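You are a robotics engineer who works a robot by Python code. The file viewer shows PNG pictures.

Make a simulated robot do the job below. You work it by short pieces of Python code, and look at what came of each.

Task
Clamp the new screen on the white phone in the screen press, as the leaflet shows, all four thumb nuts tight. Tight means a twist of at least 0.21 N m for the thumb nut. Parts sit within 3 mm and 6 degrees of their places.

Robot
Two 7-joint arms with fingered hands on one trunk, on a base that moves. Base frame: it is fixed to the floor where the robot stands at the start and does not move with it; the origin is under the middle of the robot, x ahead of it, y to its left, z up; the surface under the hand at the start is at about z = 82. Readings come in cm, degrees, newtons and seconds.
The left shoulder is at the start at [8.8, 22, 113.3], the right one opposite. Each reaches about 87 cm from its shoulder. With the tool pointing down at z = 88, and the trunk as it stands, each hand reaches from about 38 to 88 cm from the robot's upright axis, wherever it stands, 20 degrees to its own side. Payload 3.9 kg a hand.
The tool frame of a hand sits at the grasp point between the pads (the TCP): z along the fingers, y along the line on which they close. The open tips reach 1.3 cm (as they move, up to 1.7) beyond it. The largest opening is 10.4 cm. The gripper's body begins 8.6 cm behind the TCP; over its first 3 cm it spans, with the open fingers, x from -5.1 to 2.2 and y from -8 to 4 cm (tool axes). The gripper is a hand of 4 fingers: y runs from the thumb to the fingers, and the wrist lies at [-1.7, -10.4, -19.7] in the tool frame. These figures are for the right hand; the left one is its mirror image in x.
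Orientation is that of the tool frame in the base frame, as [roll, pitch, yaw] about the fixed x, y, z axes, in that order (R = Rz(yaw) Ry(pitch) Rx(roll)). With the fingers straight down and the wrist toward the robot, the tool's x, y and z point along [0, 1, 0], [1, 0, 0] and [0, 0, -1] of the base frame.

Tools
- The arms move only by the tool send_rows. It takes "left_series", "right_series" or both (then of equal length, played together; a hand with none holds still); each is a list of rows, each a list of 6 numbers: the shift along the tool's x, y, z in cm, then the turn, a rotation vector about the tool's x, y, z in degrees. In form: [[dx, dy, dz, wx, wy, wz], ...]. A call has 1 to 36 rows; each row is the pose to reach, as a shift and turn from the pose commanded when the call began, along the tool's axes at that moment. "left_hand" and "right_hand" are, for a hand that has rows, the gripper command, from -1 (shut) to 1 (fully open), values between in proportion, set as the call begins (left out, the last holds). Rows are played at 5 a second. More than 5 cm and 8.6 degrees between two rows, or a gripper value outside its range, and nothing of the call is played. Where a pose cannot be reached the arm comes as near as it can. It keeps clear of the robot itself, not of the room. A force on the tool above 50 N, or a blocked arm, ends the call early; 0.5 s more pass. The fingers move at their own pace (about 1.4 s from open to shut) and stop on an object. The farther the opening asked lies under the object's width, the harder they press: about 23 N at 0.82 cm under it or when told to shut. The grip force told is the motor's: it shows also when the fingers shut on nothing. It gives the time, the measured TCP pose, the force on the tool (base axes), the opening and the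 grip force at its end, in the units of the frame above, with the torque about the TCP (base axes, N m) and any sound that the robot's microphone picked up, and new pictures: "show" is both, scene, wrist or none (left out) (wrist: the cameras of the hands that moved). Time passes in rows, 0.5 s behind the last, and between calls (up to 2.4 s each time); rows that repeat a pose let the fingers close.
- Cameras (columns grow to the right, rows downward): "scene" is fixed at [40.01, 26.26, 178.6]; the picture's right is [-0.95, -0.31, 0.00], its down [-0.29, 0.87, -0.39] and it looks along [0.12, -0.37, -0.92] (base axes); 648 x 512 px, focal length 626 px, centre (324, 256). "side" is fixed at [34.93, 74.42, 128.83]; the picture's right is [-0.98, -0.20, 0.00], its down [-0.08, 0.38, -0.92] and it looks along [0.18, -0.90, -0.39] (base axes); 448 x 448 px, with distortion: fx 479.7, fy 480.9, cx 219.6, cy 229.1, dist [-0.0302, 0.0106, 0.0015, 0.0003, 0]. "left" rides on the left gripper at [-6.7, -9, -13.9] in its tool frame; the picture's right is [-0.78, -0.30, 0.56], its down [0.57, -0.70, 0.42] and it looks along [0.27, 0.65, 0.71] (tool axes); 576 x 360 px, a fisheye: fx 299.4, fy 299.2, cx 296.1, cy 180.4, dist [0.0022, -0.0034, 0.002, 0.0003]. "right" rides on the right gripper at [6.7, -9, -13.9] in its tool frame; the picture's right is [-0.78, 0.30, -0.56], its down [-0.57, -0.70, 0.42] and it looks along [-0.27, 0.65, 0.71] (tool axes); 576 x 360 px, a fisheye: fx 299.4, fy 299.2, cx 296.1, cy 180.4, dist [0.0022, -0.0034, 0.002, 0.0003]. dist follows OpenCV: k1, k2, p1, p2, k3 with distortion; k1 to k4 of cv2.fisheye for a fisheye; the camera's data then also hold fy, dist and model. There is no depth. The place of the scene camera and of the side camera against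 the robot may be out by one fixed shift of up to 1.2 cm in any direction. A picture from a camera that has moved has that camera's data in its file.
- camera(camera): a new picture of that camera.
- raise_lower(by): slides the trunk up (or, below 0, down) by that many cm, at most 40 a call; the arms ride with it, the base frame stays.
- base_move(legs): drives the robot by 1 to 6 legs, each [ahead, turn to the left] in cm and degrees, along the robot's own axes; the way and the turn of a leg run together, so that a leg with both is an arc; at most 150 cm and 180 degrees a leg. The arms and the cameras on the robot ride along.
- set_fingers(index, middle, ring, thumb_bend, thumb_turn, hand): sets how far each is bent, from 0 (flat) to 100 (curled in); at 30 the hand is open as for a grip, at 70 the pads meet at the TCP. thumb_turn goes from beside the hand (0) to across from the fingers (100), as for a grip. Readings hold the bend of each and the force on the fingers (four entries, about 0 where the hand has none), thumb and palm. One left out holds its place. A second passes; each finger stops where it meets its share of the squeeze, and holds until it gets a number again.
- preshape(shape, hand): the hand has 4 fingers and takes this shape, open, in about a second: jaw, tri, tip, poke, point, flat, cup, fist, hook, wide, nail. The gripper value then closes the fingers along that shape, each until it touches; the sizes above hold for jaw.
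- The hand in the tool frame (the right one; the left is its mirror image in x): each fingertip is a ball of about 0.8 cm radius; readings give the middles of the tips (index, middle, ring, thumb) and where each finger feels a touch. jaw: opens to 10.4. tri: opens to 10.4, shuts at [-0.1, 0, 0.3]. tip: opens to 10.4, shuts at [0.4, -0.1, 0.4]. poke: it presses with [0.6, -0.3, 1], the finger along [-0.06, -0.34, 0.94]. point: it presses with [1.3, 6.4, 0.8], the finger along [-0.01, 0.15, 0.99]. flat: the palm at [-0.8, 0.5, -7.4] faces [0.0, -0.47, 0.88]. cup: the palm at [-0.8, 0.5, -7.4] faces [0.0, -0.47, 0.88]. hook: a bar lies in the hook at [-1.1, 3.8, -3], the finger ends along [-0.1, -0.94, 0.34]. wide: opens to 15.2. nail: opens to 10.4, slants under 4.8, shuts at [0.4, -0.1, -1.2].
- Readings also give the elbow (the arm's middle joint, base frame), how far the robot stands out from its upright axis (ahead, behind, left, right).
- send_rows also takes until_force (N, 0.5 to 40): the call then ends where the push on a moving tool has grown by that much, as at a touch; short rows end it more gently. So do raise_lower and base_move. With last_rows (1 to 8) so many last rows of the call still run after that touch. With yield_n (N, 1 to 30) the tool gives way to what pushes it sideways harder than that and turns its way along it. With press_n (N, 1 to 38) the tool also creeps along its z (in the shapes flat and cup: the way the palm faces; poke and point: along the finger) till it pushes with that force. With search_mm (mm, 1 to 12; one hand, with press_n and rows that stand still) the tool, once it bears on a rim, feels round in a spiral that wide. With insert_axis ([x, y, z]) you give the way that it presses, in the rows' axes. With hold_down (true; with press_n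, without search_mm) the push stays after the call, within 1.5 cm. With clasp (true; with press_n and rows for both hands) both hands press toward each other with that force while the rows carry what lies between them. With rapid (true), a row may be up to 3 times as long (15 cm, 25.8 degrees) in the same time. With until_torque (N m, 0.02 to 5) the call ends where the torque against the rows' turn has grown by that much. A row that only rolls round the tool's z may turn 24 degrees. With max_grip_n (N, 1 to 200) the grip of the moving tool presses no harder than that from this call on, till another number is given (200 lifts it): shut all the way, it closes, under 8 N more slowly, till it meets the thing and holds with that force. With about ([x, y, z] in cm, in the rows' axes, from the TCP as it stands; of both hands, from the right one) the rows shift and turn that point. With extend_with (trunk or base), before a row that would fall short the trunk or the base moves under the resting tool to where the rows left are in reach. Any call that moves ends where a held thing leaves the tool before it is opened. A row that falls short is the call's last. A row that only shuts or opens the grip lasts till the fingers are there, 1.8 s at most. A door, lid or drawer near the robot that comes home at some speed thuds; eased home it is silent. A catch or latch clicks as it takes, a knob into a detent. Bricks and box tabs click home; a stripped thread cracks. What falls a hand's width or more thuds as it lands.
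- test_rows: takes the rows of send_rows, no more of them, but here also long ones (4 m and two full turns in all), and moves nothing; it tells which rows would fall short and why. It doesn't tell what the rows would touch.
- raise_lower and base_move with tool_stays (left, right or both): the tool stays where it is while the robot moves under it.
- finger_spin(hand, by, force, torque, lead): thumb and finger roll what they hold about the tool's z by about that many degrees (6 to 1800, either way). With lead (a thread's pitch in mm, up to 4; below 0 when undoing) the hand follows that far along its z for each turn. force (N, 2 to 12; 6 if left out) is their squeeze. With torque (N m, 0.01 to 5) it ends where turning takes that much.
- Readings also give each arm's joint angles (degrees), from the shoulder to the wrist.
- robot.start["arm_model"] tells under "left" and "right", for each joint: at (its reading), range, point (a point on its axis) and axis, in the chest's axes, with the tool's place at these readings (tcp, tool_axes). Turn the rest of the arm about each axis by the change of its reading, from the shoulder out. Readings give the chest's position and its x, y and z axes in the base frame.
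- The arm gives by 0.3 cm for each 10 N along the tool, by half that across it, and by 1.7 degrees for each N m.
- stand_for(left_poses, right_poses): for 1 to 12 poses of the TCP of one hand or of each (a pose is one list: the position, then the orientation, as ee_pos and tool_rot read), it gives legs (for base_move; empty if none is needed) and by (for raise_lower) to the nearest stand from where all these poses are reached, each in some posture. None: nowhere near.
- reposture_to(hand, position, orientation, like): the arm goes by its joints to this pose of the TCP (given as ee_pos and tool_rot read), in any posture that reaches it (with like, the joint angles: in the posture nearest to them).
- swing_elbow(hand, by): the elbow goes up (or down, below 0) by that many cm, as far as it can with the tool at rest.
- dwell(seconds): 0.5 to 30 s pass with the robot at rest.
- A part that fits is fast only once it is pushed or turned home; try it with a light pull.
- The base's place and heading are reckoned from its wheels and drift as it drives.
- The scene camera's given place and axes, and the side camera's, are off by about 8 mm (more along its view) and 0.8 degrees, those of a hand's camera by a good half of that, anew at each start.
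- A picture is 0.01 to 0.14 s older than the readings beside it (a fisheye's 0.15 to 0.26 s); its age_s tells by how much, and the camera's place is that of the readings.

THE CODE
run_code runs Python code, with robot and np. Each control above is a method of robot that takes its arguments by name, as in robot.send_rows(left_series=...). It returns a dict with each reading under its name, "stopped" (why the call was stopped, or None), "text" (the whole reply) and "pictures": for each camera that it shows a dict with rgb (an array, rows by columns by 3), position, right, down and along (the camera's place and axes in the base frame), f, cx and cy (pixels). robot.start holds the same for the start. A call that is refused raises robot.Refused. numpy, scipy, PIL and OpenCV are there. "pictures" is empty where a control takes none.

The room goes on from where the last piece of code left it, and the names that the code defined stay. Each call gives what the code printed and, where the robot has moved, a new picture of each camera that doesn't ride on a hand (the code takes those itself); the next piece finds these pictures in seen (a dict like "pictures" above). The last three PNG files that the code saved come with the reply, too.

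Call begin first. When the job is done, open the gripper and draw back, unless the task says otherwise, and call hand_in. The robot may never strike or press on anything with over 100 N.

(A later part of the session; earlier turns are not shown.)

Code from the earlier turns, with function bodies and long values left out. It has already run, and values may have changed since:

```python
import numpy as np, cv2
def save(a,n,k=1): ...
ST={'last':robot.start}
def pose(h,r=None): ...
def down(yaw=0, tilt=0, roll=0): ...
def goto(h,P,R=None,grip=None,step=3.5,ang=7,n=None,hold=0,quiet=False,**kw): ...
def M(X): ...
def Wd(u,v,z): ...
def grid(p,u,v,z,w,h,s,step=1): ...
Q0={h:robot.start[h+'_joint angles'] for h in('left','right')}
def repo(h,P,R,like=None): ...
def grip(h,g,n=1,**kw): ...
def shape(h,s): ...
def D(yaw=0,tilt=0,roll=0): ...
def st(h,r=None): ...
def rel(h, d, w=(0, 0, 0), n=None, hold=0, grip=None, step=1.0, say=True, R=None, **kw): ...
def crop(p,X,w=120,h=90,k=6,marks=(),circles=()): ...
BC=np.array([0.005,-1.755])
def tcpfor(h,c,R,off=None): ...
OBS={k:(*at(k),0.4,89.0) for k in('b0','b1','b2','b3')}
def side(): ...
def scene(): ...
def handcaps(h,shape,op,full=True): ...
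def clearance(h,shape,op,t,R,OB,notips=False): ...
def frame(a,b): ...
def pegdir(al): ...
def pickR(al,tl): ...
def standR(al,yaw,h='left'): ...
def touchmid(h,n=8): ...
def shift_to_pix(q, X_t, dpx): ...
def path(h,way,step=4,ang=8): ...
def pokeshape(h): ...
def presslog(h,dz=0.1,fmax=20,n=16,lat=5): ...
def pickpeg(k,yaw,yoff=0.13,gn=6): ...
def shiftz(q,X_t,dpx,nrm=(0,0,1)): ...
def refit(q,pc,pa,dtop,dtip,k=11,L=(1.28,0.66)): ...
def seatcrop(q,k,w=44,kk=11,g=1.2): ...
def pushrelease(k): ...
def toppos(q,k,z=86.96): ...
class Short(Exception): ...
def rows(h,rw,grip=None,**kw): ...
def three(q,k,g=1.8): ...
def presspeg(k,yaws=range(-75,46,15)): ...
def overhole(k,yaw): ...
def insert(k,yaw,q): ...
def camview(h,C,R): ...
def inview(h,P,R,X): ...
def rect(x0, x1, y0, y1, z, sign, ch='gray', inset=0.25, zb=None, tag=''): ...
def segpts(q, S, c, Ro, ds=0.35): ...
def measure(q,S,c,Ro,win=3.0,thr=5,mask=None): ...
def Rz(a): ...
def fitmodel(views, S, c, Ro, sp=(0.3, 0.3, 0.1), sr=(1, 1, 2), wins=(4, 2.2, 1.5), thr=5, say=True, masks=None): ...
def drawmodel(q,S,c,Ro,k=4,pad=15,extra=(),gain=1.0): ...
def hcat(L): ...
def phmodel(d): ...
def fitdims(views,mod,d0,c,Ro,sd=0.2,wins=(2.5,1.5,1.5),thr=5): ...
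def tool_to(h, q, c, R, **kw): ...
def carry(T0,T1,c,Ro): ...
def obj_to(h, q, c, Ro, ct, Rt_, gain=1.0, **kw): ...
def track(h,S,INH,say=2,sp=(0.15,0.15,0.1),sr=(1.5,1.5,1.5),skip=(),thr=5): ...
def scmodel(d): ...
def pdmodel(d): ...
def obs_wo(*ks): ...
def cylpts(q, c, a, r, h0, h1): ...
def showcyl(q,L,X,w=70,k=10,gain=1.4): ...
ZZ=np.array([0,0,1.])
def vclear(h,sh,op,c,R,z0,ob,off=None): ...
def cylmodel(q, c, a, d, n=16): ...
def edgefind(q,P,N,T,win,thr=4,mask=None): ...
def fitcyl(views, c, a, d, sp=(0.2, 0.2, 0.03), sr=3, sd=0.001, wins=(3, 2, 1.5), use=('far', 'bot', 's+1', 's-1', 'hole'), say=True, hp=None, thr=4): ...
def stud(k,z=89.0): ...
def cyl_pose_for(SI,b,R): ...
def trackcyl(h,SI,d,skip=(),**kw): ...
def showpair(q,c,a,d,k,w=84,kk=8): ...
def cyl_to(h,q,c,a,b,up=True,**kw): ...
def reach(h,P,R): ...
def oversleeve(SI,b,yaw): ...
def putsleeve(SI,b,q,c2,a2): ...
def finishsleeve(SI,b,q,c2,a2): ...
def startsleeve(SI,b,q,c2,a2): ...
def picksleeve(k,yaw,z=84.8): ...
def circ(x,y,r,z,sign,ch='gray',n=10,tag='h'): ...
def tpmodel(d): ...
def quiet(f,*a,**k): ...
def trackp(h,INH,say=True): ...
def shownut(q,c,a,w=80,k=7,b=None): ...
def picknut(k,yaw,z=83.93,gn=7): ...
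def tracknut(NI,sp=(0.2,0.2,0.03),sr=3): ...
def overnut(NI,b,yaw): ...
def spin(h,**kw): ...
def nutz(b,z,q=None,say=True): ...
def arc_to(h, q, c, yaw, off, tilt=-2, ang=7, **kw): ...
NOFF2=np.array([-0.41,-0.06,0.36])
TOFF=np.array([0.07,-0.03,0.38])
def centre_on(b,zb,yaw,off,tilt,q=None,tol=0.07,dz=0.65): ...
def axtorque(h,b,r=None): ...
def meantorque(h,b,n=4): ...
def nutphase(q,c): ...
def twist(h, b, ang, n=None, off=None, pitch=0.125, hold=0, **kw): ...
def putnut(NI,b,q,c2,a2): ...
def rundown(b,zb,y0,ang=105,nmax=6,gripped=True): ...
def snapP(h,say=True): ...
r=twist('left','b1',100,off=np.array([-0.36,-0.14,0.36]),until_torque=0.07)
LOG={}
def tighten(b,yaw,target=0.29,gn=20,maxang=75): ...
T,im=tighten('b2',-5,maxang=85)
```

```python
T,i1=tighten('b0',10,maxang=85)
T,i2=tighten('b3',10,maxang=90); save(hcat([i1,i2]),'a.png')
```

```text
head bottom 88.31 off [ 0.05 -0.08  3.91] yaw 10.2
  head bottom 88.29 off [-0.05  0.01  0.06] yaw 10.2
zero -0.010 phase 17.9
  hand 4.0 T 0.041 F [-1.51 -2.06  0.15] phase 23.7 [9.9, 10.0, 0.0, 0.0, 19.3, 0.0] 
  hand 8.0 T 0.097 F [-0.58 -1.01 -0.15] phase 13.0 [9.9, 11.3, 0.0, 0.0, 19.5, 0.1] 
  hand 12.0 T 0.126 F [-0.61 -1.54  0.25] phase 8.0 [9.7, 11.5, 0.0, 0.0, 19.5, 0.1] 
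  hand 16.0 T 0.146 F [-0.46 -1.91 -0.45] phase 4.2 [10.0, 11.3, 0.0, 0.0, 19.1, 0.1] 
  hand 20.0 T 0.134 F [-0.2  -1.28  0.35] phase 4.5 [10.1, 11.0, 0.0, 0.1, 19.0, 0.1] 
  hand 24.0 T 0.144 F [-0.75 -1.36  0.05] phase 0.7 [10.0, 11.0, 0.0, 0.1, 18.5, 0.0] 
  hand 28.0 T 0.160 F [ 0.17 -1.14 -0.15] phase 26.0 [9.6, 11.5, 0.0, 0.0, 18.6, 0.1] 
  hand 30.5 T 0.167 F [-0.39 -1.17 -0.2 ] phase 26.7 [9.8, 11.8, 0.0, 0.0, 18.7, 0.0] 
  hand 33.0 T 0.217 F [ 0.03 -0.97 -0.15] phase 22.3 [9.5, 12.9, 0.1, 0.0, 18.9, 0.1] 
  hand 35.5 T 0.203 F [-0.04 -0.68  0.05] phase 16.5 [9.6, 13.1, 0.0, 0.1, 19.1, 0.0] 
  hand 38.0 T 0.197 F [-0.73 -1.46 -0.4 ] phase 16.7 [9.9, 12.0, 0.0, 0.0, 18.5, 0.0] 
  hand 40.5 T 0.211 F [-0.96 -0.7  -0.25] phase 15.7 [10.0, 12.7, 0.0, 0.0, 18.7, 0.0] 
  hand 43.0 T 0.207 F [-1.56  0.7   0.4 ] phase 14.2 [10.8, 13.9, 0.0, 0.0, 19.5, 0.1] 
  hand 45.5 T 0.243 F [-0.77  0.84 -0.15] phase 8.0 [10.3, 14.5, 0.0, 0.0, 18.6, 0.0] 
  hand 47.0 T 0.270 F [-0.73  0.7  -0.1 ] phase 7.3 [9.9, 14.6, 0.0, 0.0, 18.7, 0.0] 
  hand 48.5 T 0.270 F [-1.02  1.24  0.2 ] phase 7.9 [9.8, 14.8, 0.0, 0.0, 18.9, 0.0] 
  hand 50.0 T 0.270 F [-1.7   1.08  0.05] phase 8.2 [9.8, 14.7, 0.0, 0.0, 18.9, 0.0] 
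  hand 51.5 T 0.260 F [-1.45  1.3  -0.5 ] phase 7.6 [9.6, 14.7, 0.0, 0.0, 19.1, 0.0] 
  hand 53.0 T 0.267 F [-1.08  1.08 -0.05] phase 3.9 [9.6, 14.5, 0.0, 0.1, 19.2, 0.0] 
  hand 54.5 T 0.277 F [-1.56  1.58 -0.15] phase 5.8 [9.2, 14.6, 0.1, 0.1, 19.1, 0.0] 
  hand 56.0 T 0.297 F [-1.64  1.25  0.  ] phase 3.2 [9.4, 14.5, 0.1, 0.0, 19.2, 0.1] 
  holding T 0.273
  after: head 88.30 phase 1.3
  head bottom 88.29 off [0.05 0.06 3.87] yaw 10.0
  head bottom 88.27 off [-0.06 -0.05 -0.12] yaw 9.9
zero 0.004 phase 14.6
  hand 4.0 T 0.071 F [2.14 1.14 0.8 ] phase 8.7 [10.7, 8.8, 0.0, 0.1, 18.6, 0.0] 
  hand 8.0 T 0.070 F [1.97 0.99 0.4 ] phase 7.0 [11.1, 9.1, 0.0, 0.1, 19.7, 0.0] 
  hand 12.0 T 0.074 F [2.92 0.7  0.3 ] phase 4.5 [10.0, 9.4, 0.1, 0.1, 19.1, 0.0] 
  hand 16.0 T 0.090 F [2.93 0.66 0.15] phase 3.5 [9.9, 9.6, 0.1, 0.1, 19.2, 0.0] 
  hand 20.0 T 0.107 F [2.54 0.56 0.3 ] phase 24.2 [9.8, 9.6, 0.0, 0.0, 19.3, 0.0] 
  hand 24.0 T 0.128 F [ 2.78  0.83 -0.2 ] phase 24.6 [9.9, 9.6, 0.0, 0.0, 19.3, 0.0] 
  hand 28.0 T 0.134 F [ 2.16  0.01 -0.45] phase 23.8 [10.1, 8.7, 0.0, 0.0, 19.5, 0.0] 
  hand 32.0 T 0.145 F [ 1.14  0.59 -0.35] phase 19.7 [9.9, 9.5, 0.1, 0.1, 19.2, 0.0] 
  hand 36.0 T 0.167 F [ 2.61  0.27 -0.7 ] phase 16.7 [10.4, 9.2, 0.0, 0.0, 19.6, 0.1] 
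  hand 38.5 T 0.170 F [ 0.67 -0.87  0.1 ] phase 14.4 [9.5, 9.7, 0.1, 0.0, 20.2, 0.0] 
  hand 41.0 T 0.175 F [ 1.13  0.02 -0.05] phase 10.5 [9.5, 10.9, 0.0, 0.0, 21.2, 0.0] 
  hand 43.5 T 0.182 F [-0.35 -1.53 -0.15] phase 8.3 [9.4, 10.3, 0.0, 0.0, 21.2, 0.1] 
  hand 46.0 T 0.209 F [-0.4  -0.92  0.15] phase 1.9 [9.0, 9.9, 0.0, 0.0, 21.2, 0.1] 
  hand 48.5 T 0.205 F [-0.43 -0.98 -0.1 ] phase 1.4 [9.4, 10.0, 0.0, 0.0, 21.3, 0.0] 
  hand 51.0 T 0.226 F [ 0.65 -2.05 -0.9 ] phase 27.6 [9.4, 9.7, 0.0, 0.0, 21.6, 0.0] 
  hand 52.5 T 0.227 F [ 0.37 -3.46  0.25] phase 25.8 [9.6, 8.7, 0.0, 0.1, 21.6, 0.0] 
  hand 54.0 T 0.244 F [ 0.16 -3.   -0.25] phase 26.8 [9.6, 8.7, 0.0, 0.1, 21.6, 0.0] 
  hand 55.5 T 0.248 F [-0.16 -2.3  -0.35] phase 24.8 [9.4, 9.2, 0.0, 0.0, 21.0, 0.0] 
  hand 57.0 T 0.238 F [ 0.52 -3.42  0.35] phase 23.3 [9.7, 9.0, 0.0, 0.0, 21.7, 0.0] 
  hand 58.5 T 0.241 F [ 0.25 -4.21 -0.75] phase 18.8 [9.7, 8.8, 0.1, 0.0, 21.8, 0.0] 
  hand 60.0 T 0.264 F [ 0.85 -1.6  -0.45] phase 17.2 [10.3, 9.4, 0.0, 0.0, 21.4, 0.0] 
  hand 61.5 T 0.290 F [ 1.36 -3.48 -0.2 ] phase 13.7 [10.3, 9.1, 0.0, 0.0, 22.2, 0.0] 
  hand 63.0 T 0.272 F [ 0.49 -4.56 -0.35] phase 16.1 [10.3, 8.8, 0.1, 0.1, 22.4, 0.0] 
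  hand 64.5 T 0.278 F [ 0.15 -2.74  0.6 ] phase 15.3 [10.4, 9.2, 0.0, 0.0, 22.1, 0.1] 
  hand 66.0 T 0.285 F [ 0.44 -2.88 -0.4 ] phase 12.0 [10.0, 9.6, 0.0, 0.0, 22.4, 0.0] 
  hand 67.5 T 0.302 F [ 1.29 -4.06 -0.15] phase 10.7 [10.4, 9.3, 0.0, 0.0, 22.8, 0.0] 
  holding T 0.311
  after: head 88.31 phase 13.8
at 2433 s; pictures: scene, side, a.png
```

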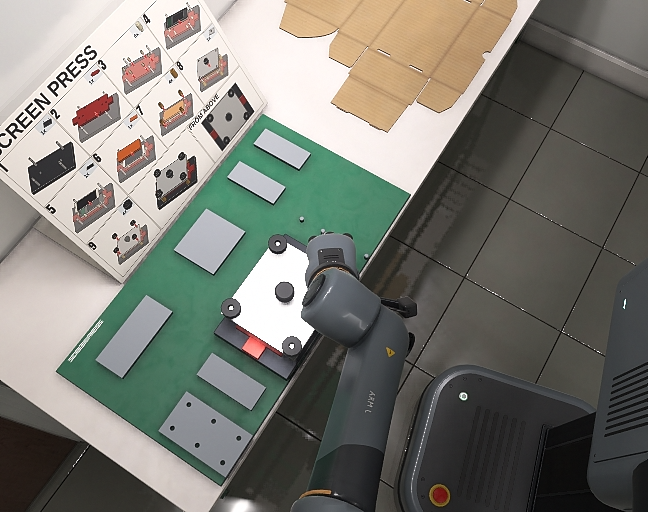

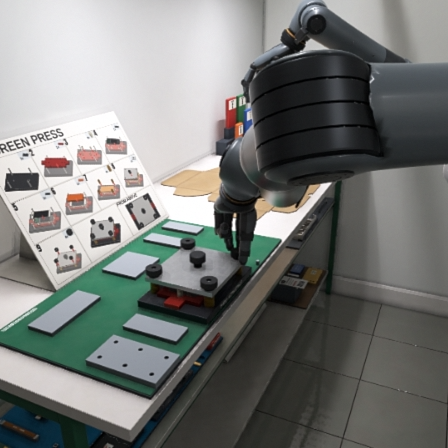

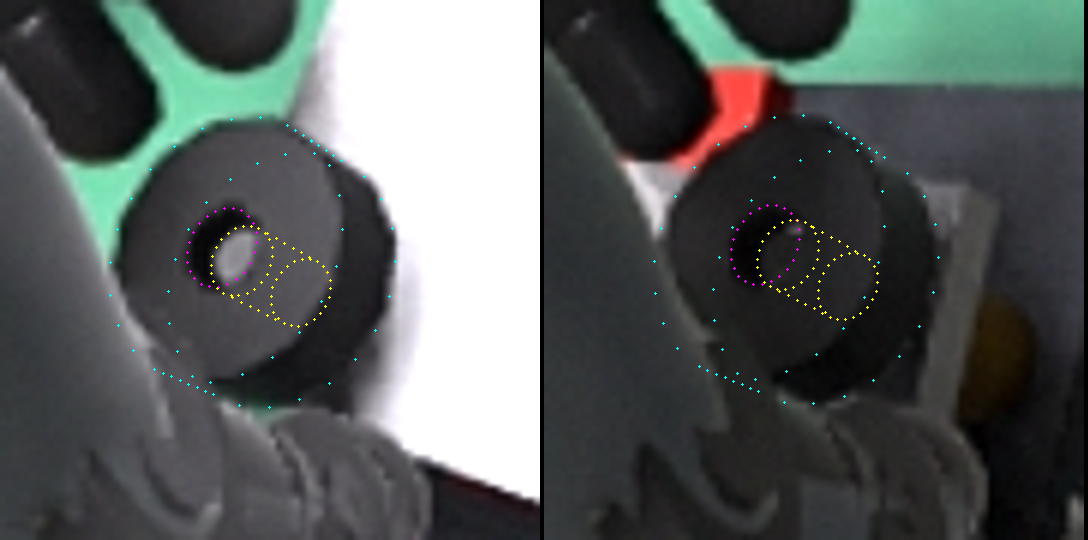

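```python
ims=[]
for b,y in(('b1',5),('b2',-10),('b0',5),('b3',0)):
    print('==',b); T,im=tighten(b,y,target=0.285,maxang=30); ims.append(im)
save(hcat(ims),'a.png')
```

```text
== b1
  head bottom 88.28 off [-0.08 -0.16  3.8 ] yaw 5.1
  head bottom 88.18 off [ 0.04  0.01 -0.05] yaw 5.0
zero 0.004 phase 28.6
  hand 4.0 T 0.023 F [-1.5   0.05  0.1 ] phase 27.7 [11.5, 8.8, 0.0, 0.0, 17.8, 0.0] 
  hand 8.0 T 0.123 F [-1.73  0.97 -0.05] phase 28.2 [11.5, 10.5, 0.0, 0.0, 18.4, 0.0] 
  hand 12.0 T 0.256 F [-1.34 -0.43  0.15] phase 24.3 [10.6, 10.4, 0.0, 0.0, 18.7, 0.0] 
  hand 13.5 T 0.263 F [-2.81 -0.52  0.2 ] phase 27.9 [10.4, 11.4, 0.1, 0.1, 19.3, 0.1] 
  hand 15.0 T 0.287 F [-3.51 -1.67  0.  ] phase 27.2 [10.3, 11.6, 0.1, 0.1, 19.5, 0.0] 
  holding T 0.295
  after: head 88.23 phase 28.3
== b2
  head bottom 88.32 off [ 0.24 -0.17  3.91] yaw -9.9
  head bottom 88.30 off [-0.06  0.07  0.08] yaw -9.9
  head bottom 88.30 off [ 0.01 -0.05 -0.06] yaw -10.3
zero -0.002 phase 1.9
  hand 4.0 T 0.082 F [ 1.23  1.28 -0.05] phase 0.2 [13.4, 7.8, 0.0, 0.0, 20.0, 0.1] 
  hand 8.0 T 0.154 F [-1.    1.35  0.2 ] phase 3.9 [13.5, 8.1, 0.1, 0.1, 17.9, 0.0] 
  hand 10.5 T 0.199 F [-2.08  2.22  0.45] phase 0.6 [13.7, 7.4, 0.0, 0.0, 17.7, 0.0] 
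  hand 13.0 T 0.176 F [-2.02  1.98  0.95] phase 1.8 [14.7, 6.9, 0.0, 0.0, 18.4, 0.0] 
  hand 15.5 T 0.221 F [-2.17  2.15  0.7 ] phase 3.6 [15.1, 6.4, 0.0, 0.1, 18.4, 0.1] 
  hand 17.0 T 0.272 F [-2.39  2.46  1.25] phase 27.1 [15.7, 6.4, 0.0, 0.0, 18.0, 0.1] 
  hand 18.5 T 0.260 F [-2.33  2.63 -0.05] phase 0.0 [15.8, 6.3, 0.1, 0.0, 18.0, 0.0] 
  hand 20.0 T 0.275 F [-2.2   3.12  0.05] phase 0.3 [15.6, 6.8, 0.0, 0.0, 18.0, 0.1] 
  hand 21.5 T 0.297 F [-3.06  2.24  0.7 ] phase 1.5 [15.0, 6.6, 0.0, 0.0, 18.4, 0.1] 
  holding T 0.297
  after: head 88.34 phase 0.6
== b0
  head bottom 88.30 off [-0.03  0.04  3.84] yaw 4.8
  head bottom 88.29 off [-0.04 -0.03  0.  ] yaw 5.1
zero -0.010 phase 1.0
  hand 4.0 T 0.065 F [ 0.68  0.37 -0.15] phase 3.1 [10.9, 10.7, 0.0, 0.0, 19.6, 0.1] 
  hand 8.0 T 0.209 F [-1.42  0.79  0.05] phase 3.2 [9.8, 13.5, 0.1, 0.1, 19.2, 0.0] 
  hand 10.5 T 0.323 F [-1.57  0.96 -0.4 ] phase 28.9 [9.1, 15.5, 0.0, 0.0, 20.2, 0.1] 
  holding T 0.341
  after: head 88.29 phase 28.9
== b3
  head bottom 88.29 off [ 0.02 -0.01  4.  ] yaw -0.0
  head bottom 88.28 off [-0.01 -0.04 -0.03] yaw -0.1
zero -0.004 phase 15.7
  hand 4.0 T 0.104 F [-0.29 -0.48 -0.45] phase 15.5 [7.6, 10.1, 0.0, 0.0, 19.3, 0.0] 
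  hand 8.0 T 0.205 F [-0.27 -2.28 -0.4 ] phase 15.7 [6.7, 9.6, 0.0, 0.0, 19.3, 0.1] 
  hand 10.5 T 0.258 F [ 0.76 -2.08 -0.45] phase 19.2 [7.0, 10.8, 0.1, 0.1, 20.6, 0.0] 
  hand 12.0 T 0.313 F [ 1.73 -3.13  0.45] phase 16.8 [6.6, 10.6, 0.0, 0.0, 21.7, 0.1] 
  holding T 0.301
  after: head 88.31 phase 12.3
at 2555 s; pictures: scene, side
```

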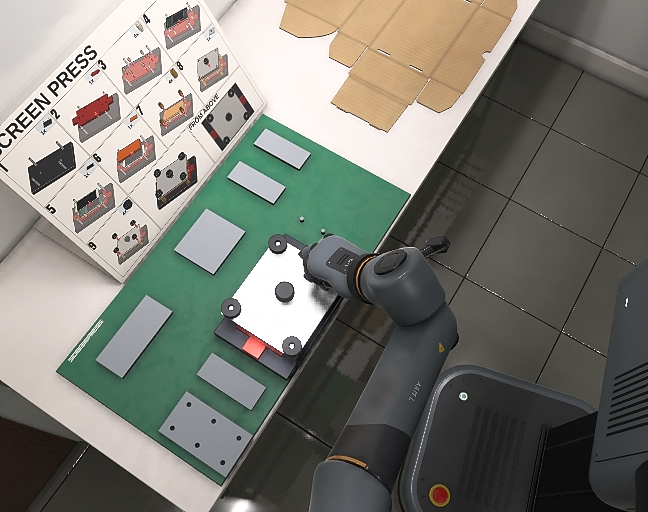

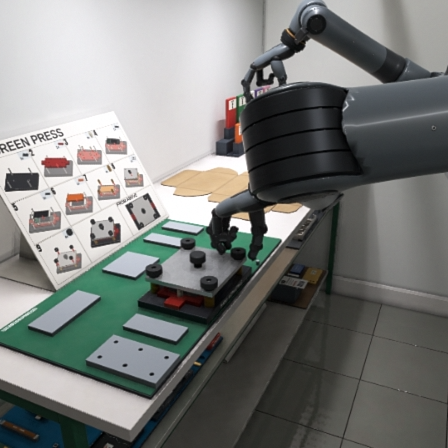

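```python
rel('left',(0,0,6),step=0.8,until_force=4); rel('left',(-6,4,9),step=3)
shape('left','jaw'); grip('left',1,3,max_grip_n=200); shape('right','jaw'); grip('right',1,3,max_grip_n=200)
repo('left',[48,42,110],down(10),Q0['left'])
st('left'); st('right')
p=scene(); s_=side()
save(grid(p,0,8,84.4,62,38,18,4),'a.png'); save(crop(s_,Wd(*BC,86.5),140,100,8),'b.png')
print([l for l in ST['last']['text'].split('\n') if 'sound' in l.lower()])
```

```text
left uvz [ 6.26 -7.17 95.2 ] yaw -8.3 tilt [-0.04  1.12] F [ 0.07 -0.7  -0.1 ] T [-0.01  0.01 -0.02] open 4.17 grip 0.1 [0.0, 0.1, 0.1, 0.0, 0.1, 0.0] stop None
left uvz [  0.2   -3.31 104.34] yaw -8.3 tilt [0.06 1.1 ] F [-0.63  0.47 -0.2 ] T [0.   0.03 0.01] open 4.17 grip 0.1 [0.0, 0.0, 0.0, 0.1, 0.0, 0.0] stop None
left pos [ 47.92  42.16 109.97] rot [180.    0.2  99.8] F [-0.7 -0.2  0.1] T [ 0.    0.   -0.01] open 9.49 grip 0.2 ff [0.0, 0.0, 0.1, 0.0, 0.1, 0.0] stop None
[-5.8, 73.2, 26.6, 128.9, 65.7, -87.3, 37.1] [7.99, 50.57, 112.51]
left uvz [-42.   -18.47 109.97] yaw 23.4 tilt [0.18 0.08] F [ 0.36 -0.63  0.1 ] T [ 0.    0.   -0.01] open 9.49 grip 0.2 [0.0, 0.0, 0.1, 0.0, 0.1, 0.0] stop None
right uvz [ 49.53   3.76 110.97] yaw 3.4 tilt [-0.01  0.1 ] F [-0.58  0.27 -0.5 ] T [-0.04  0.01 -0.03] open 10.23 grip 0.0 [0.0, 0.0, 0.0, 0.0, 0.0, 0.0] stop None
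[]
at 2568 s; pictures: scene, side, a.png, b.png
```

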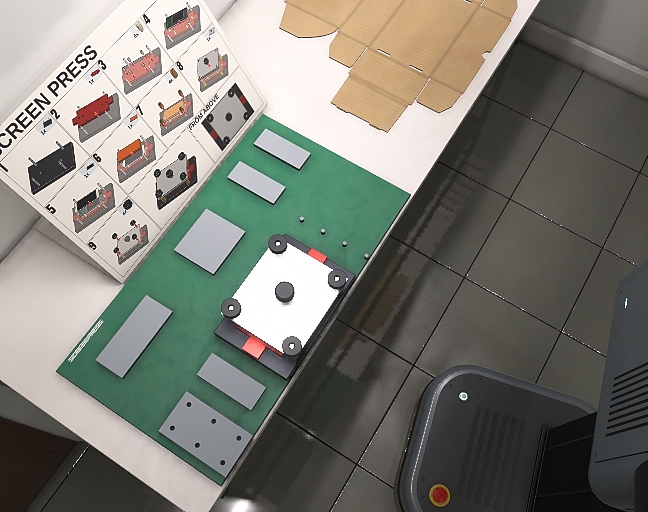

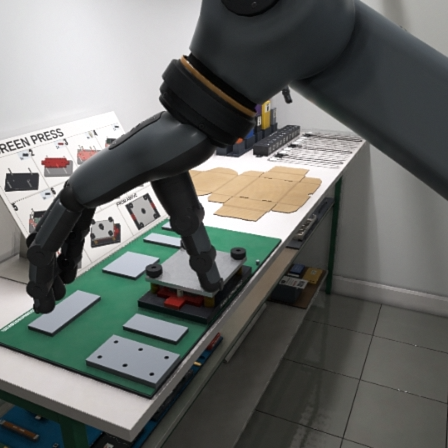

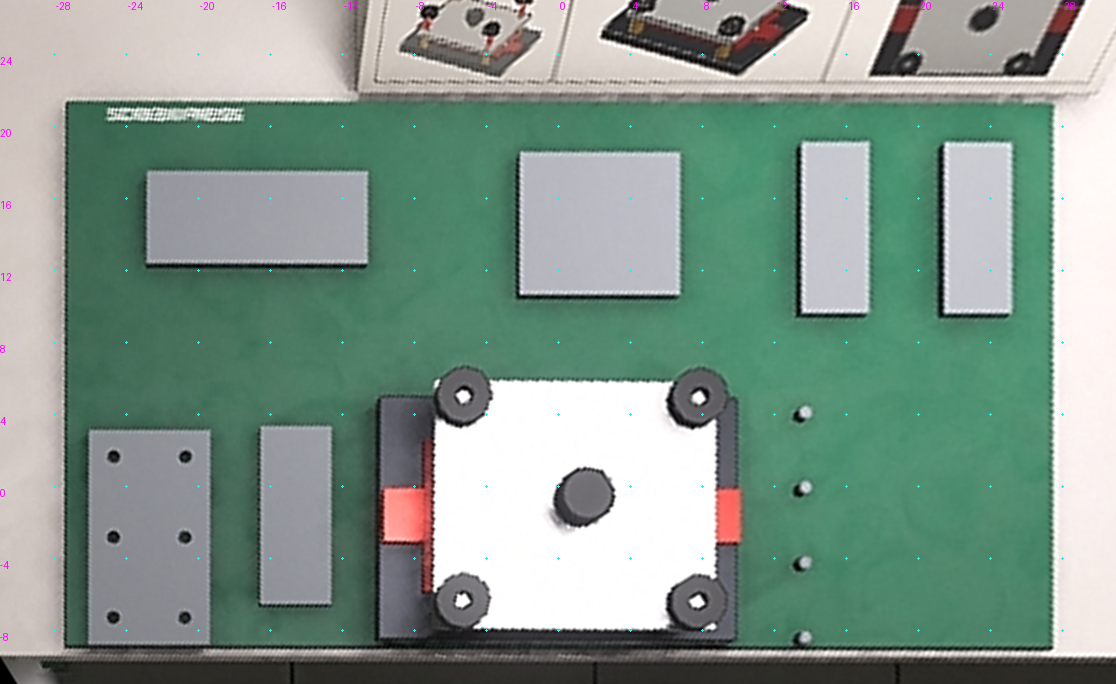

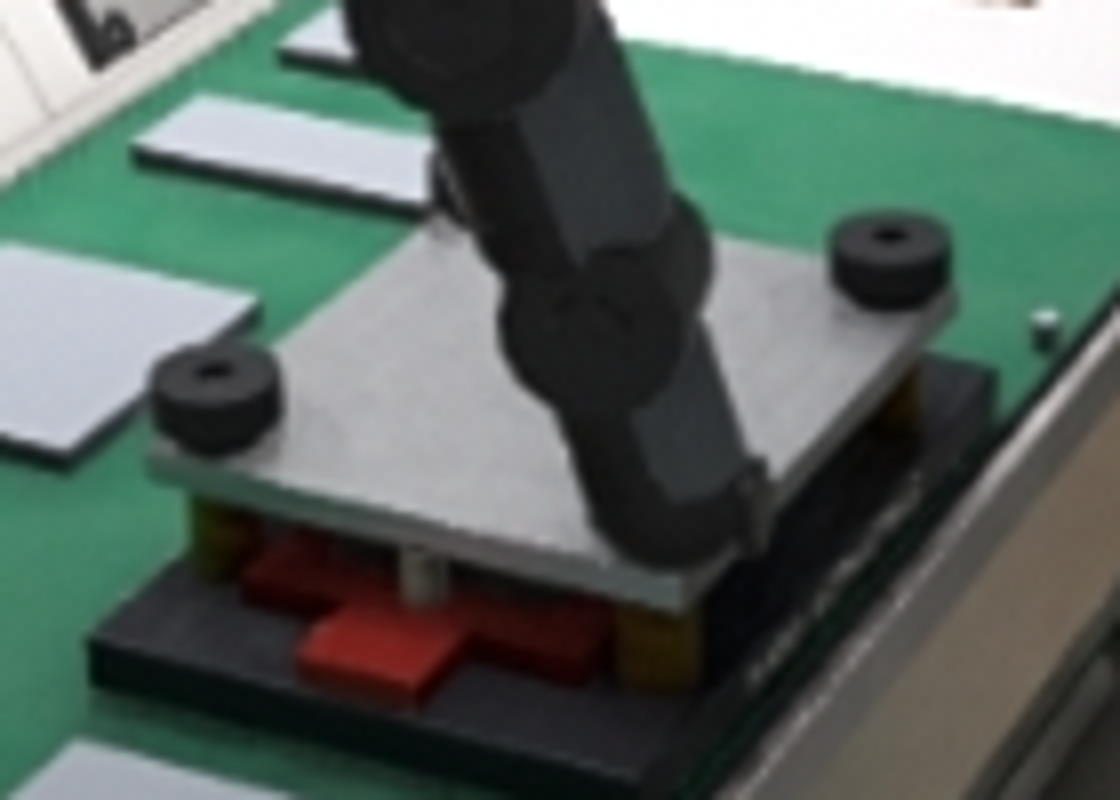

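Request:
hand_in()

```text
Handed in.
```

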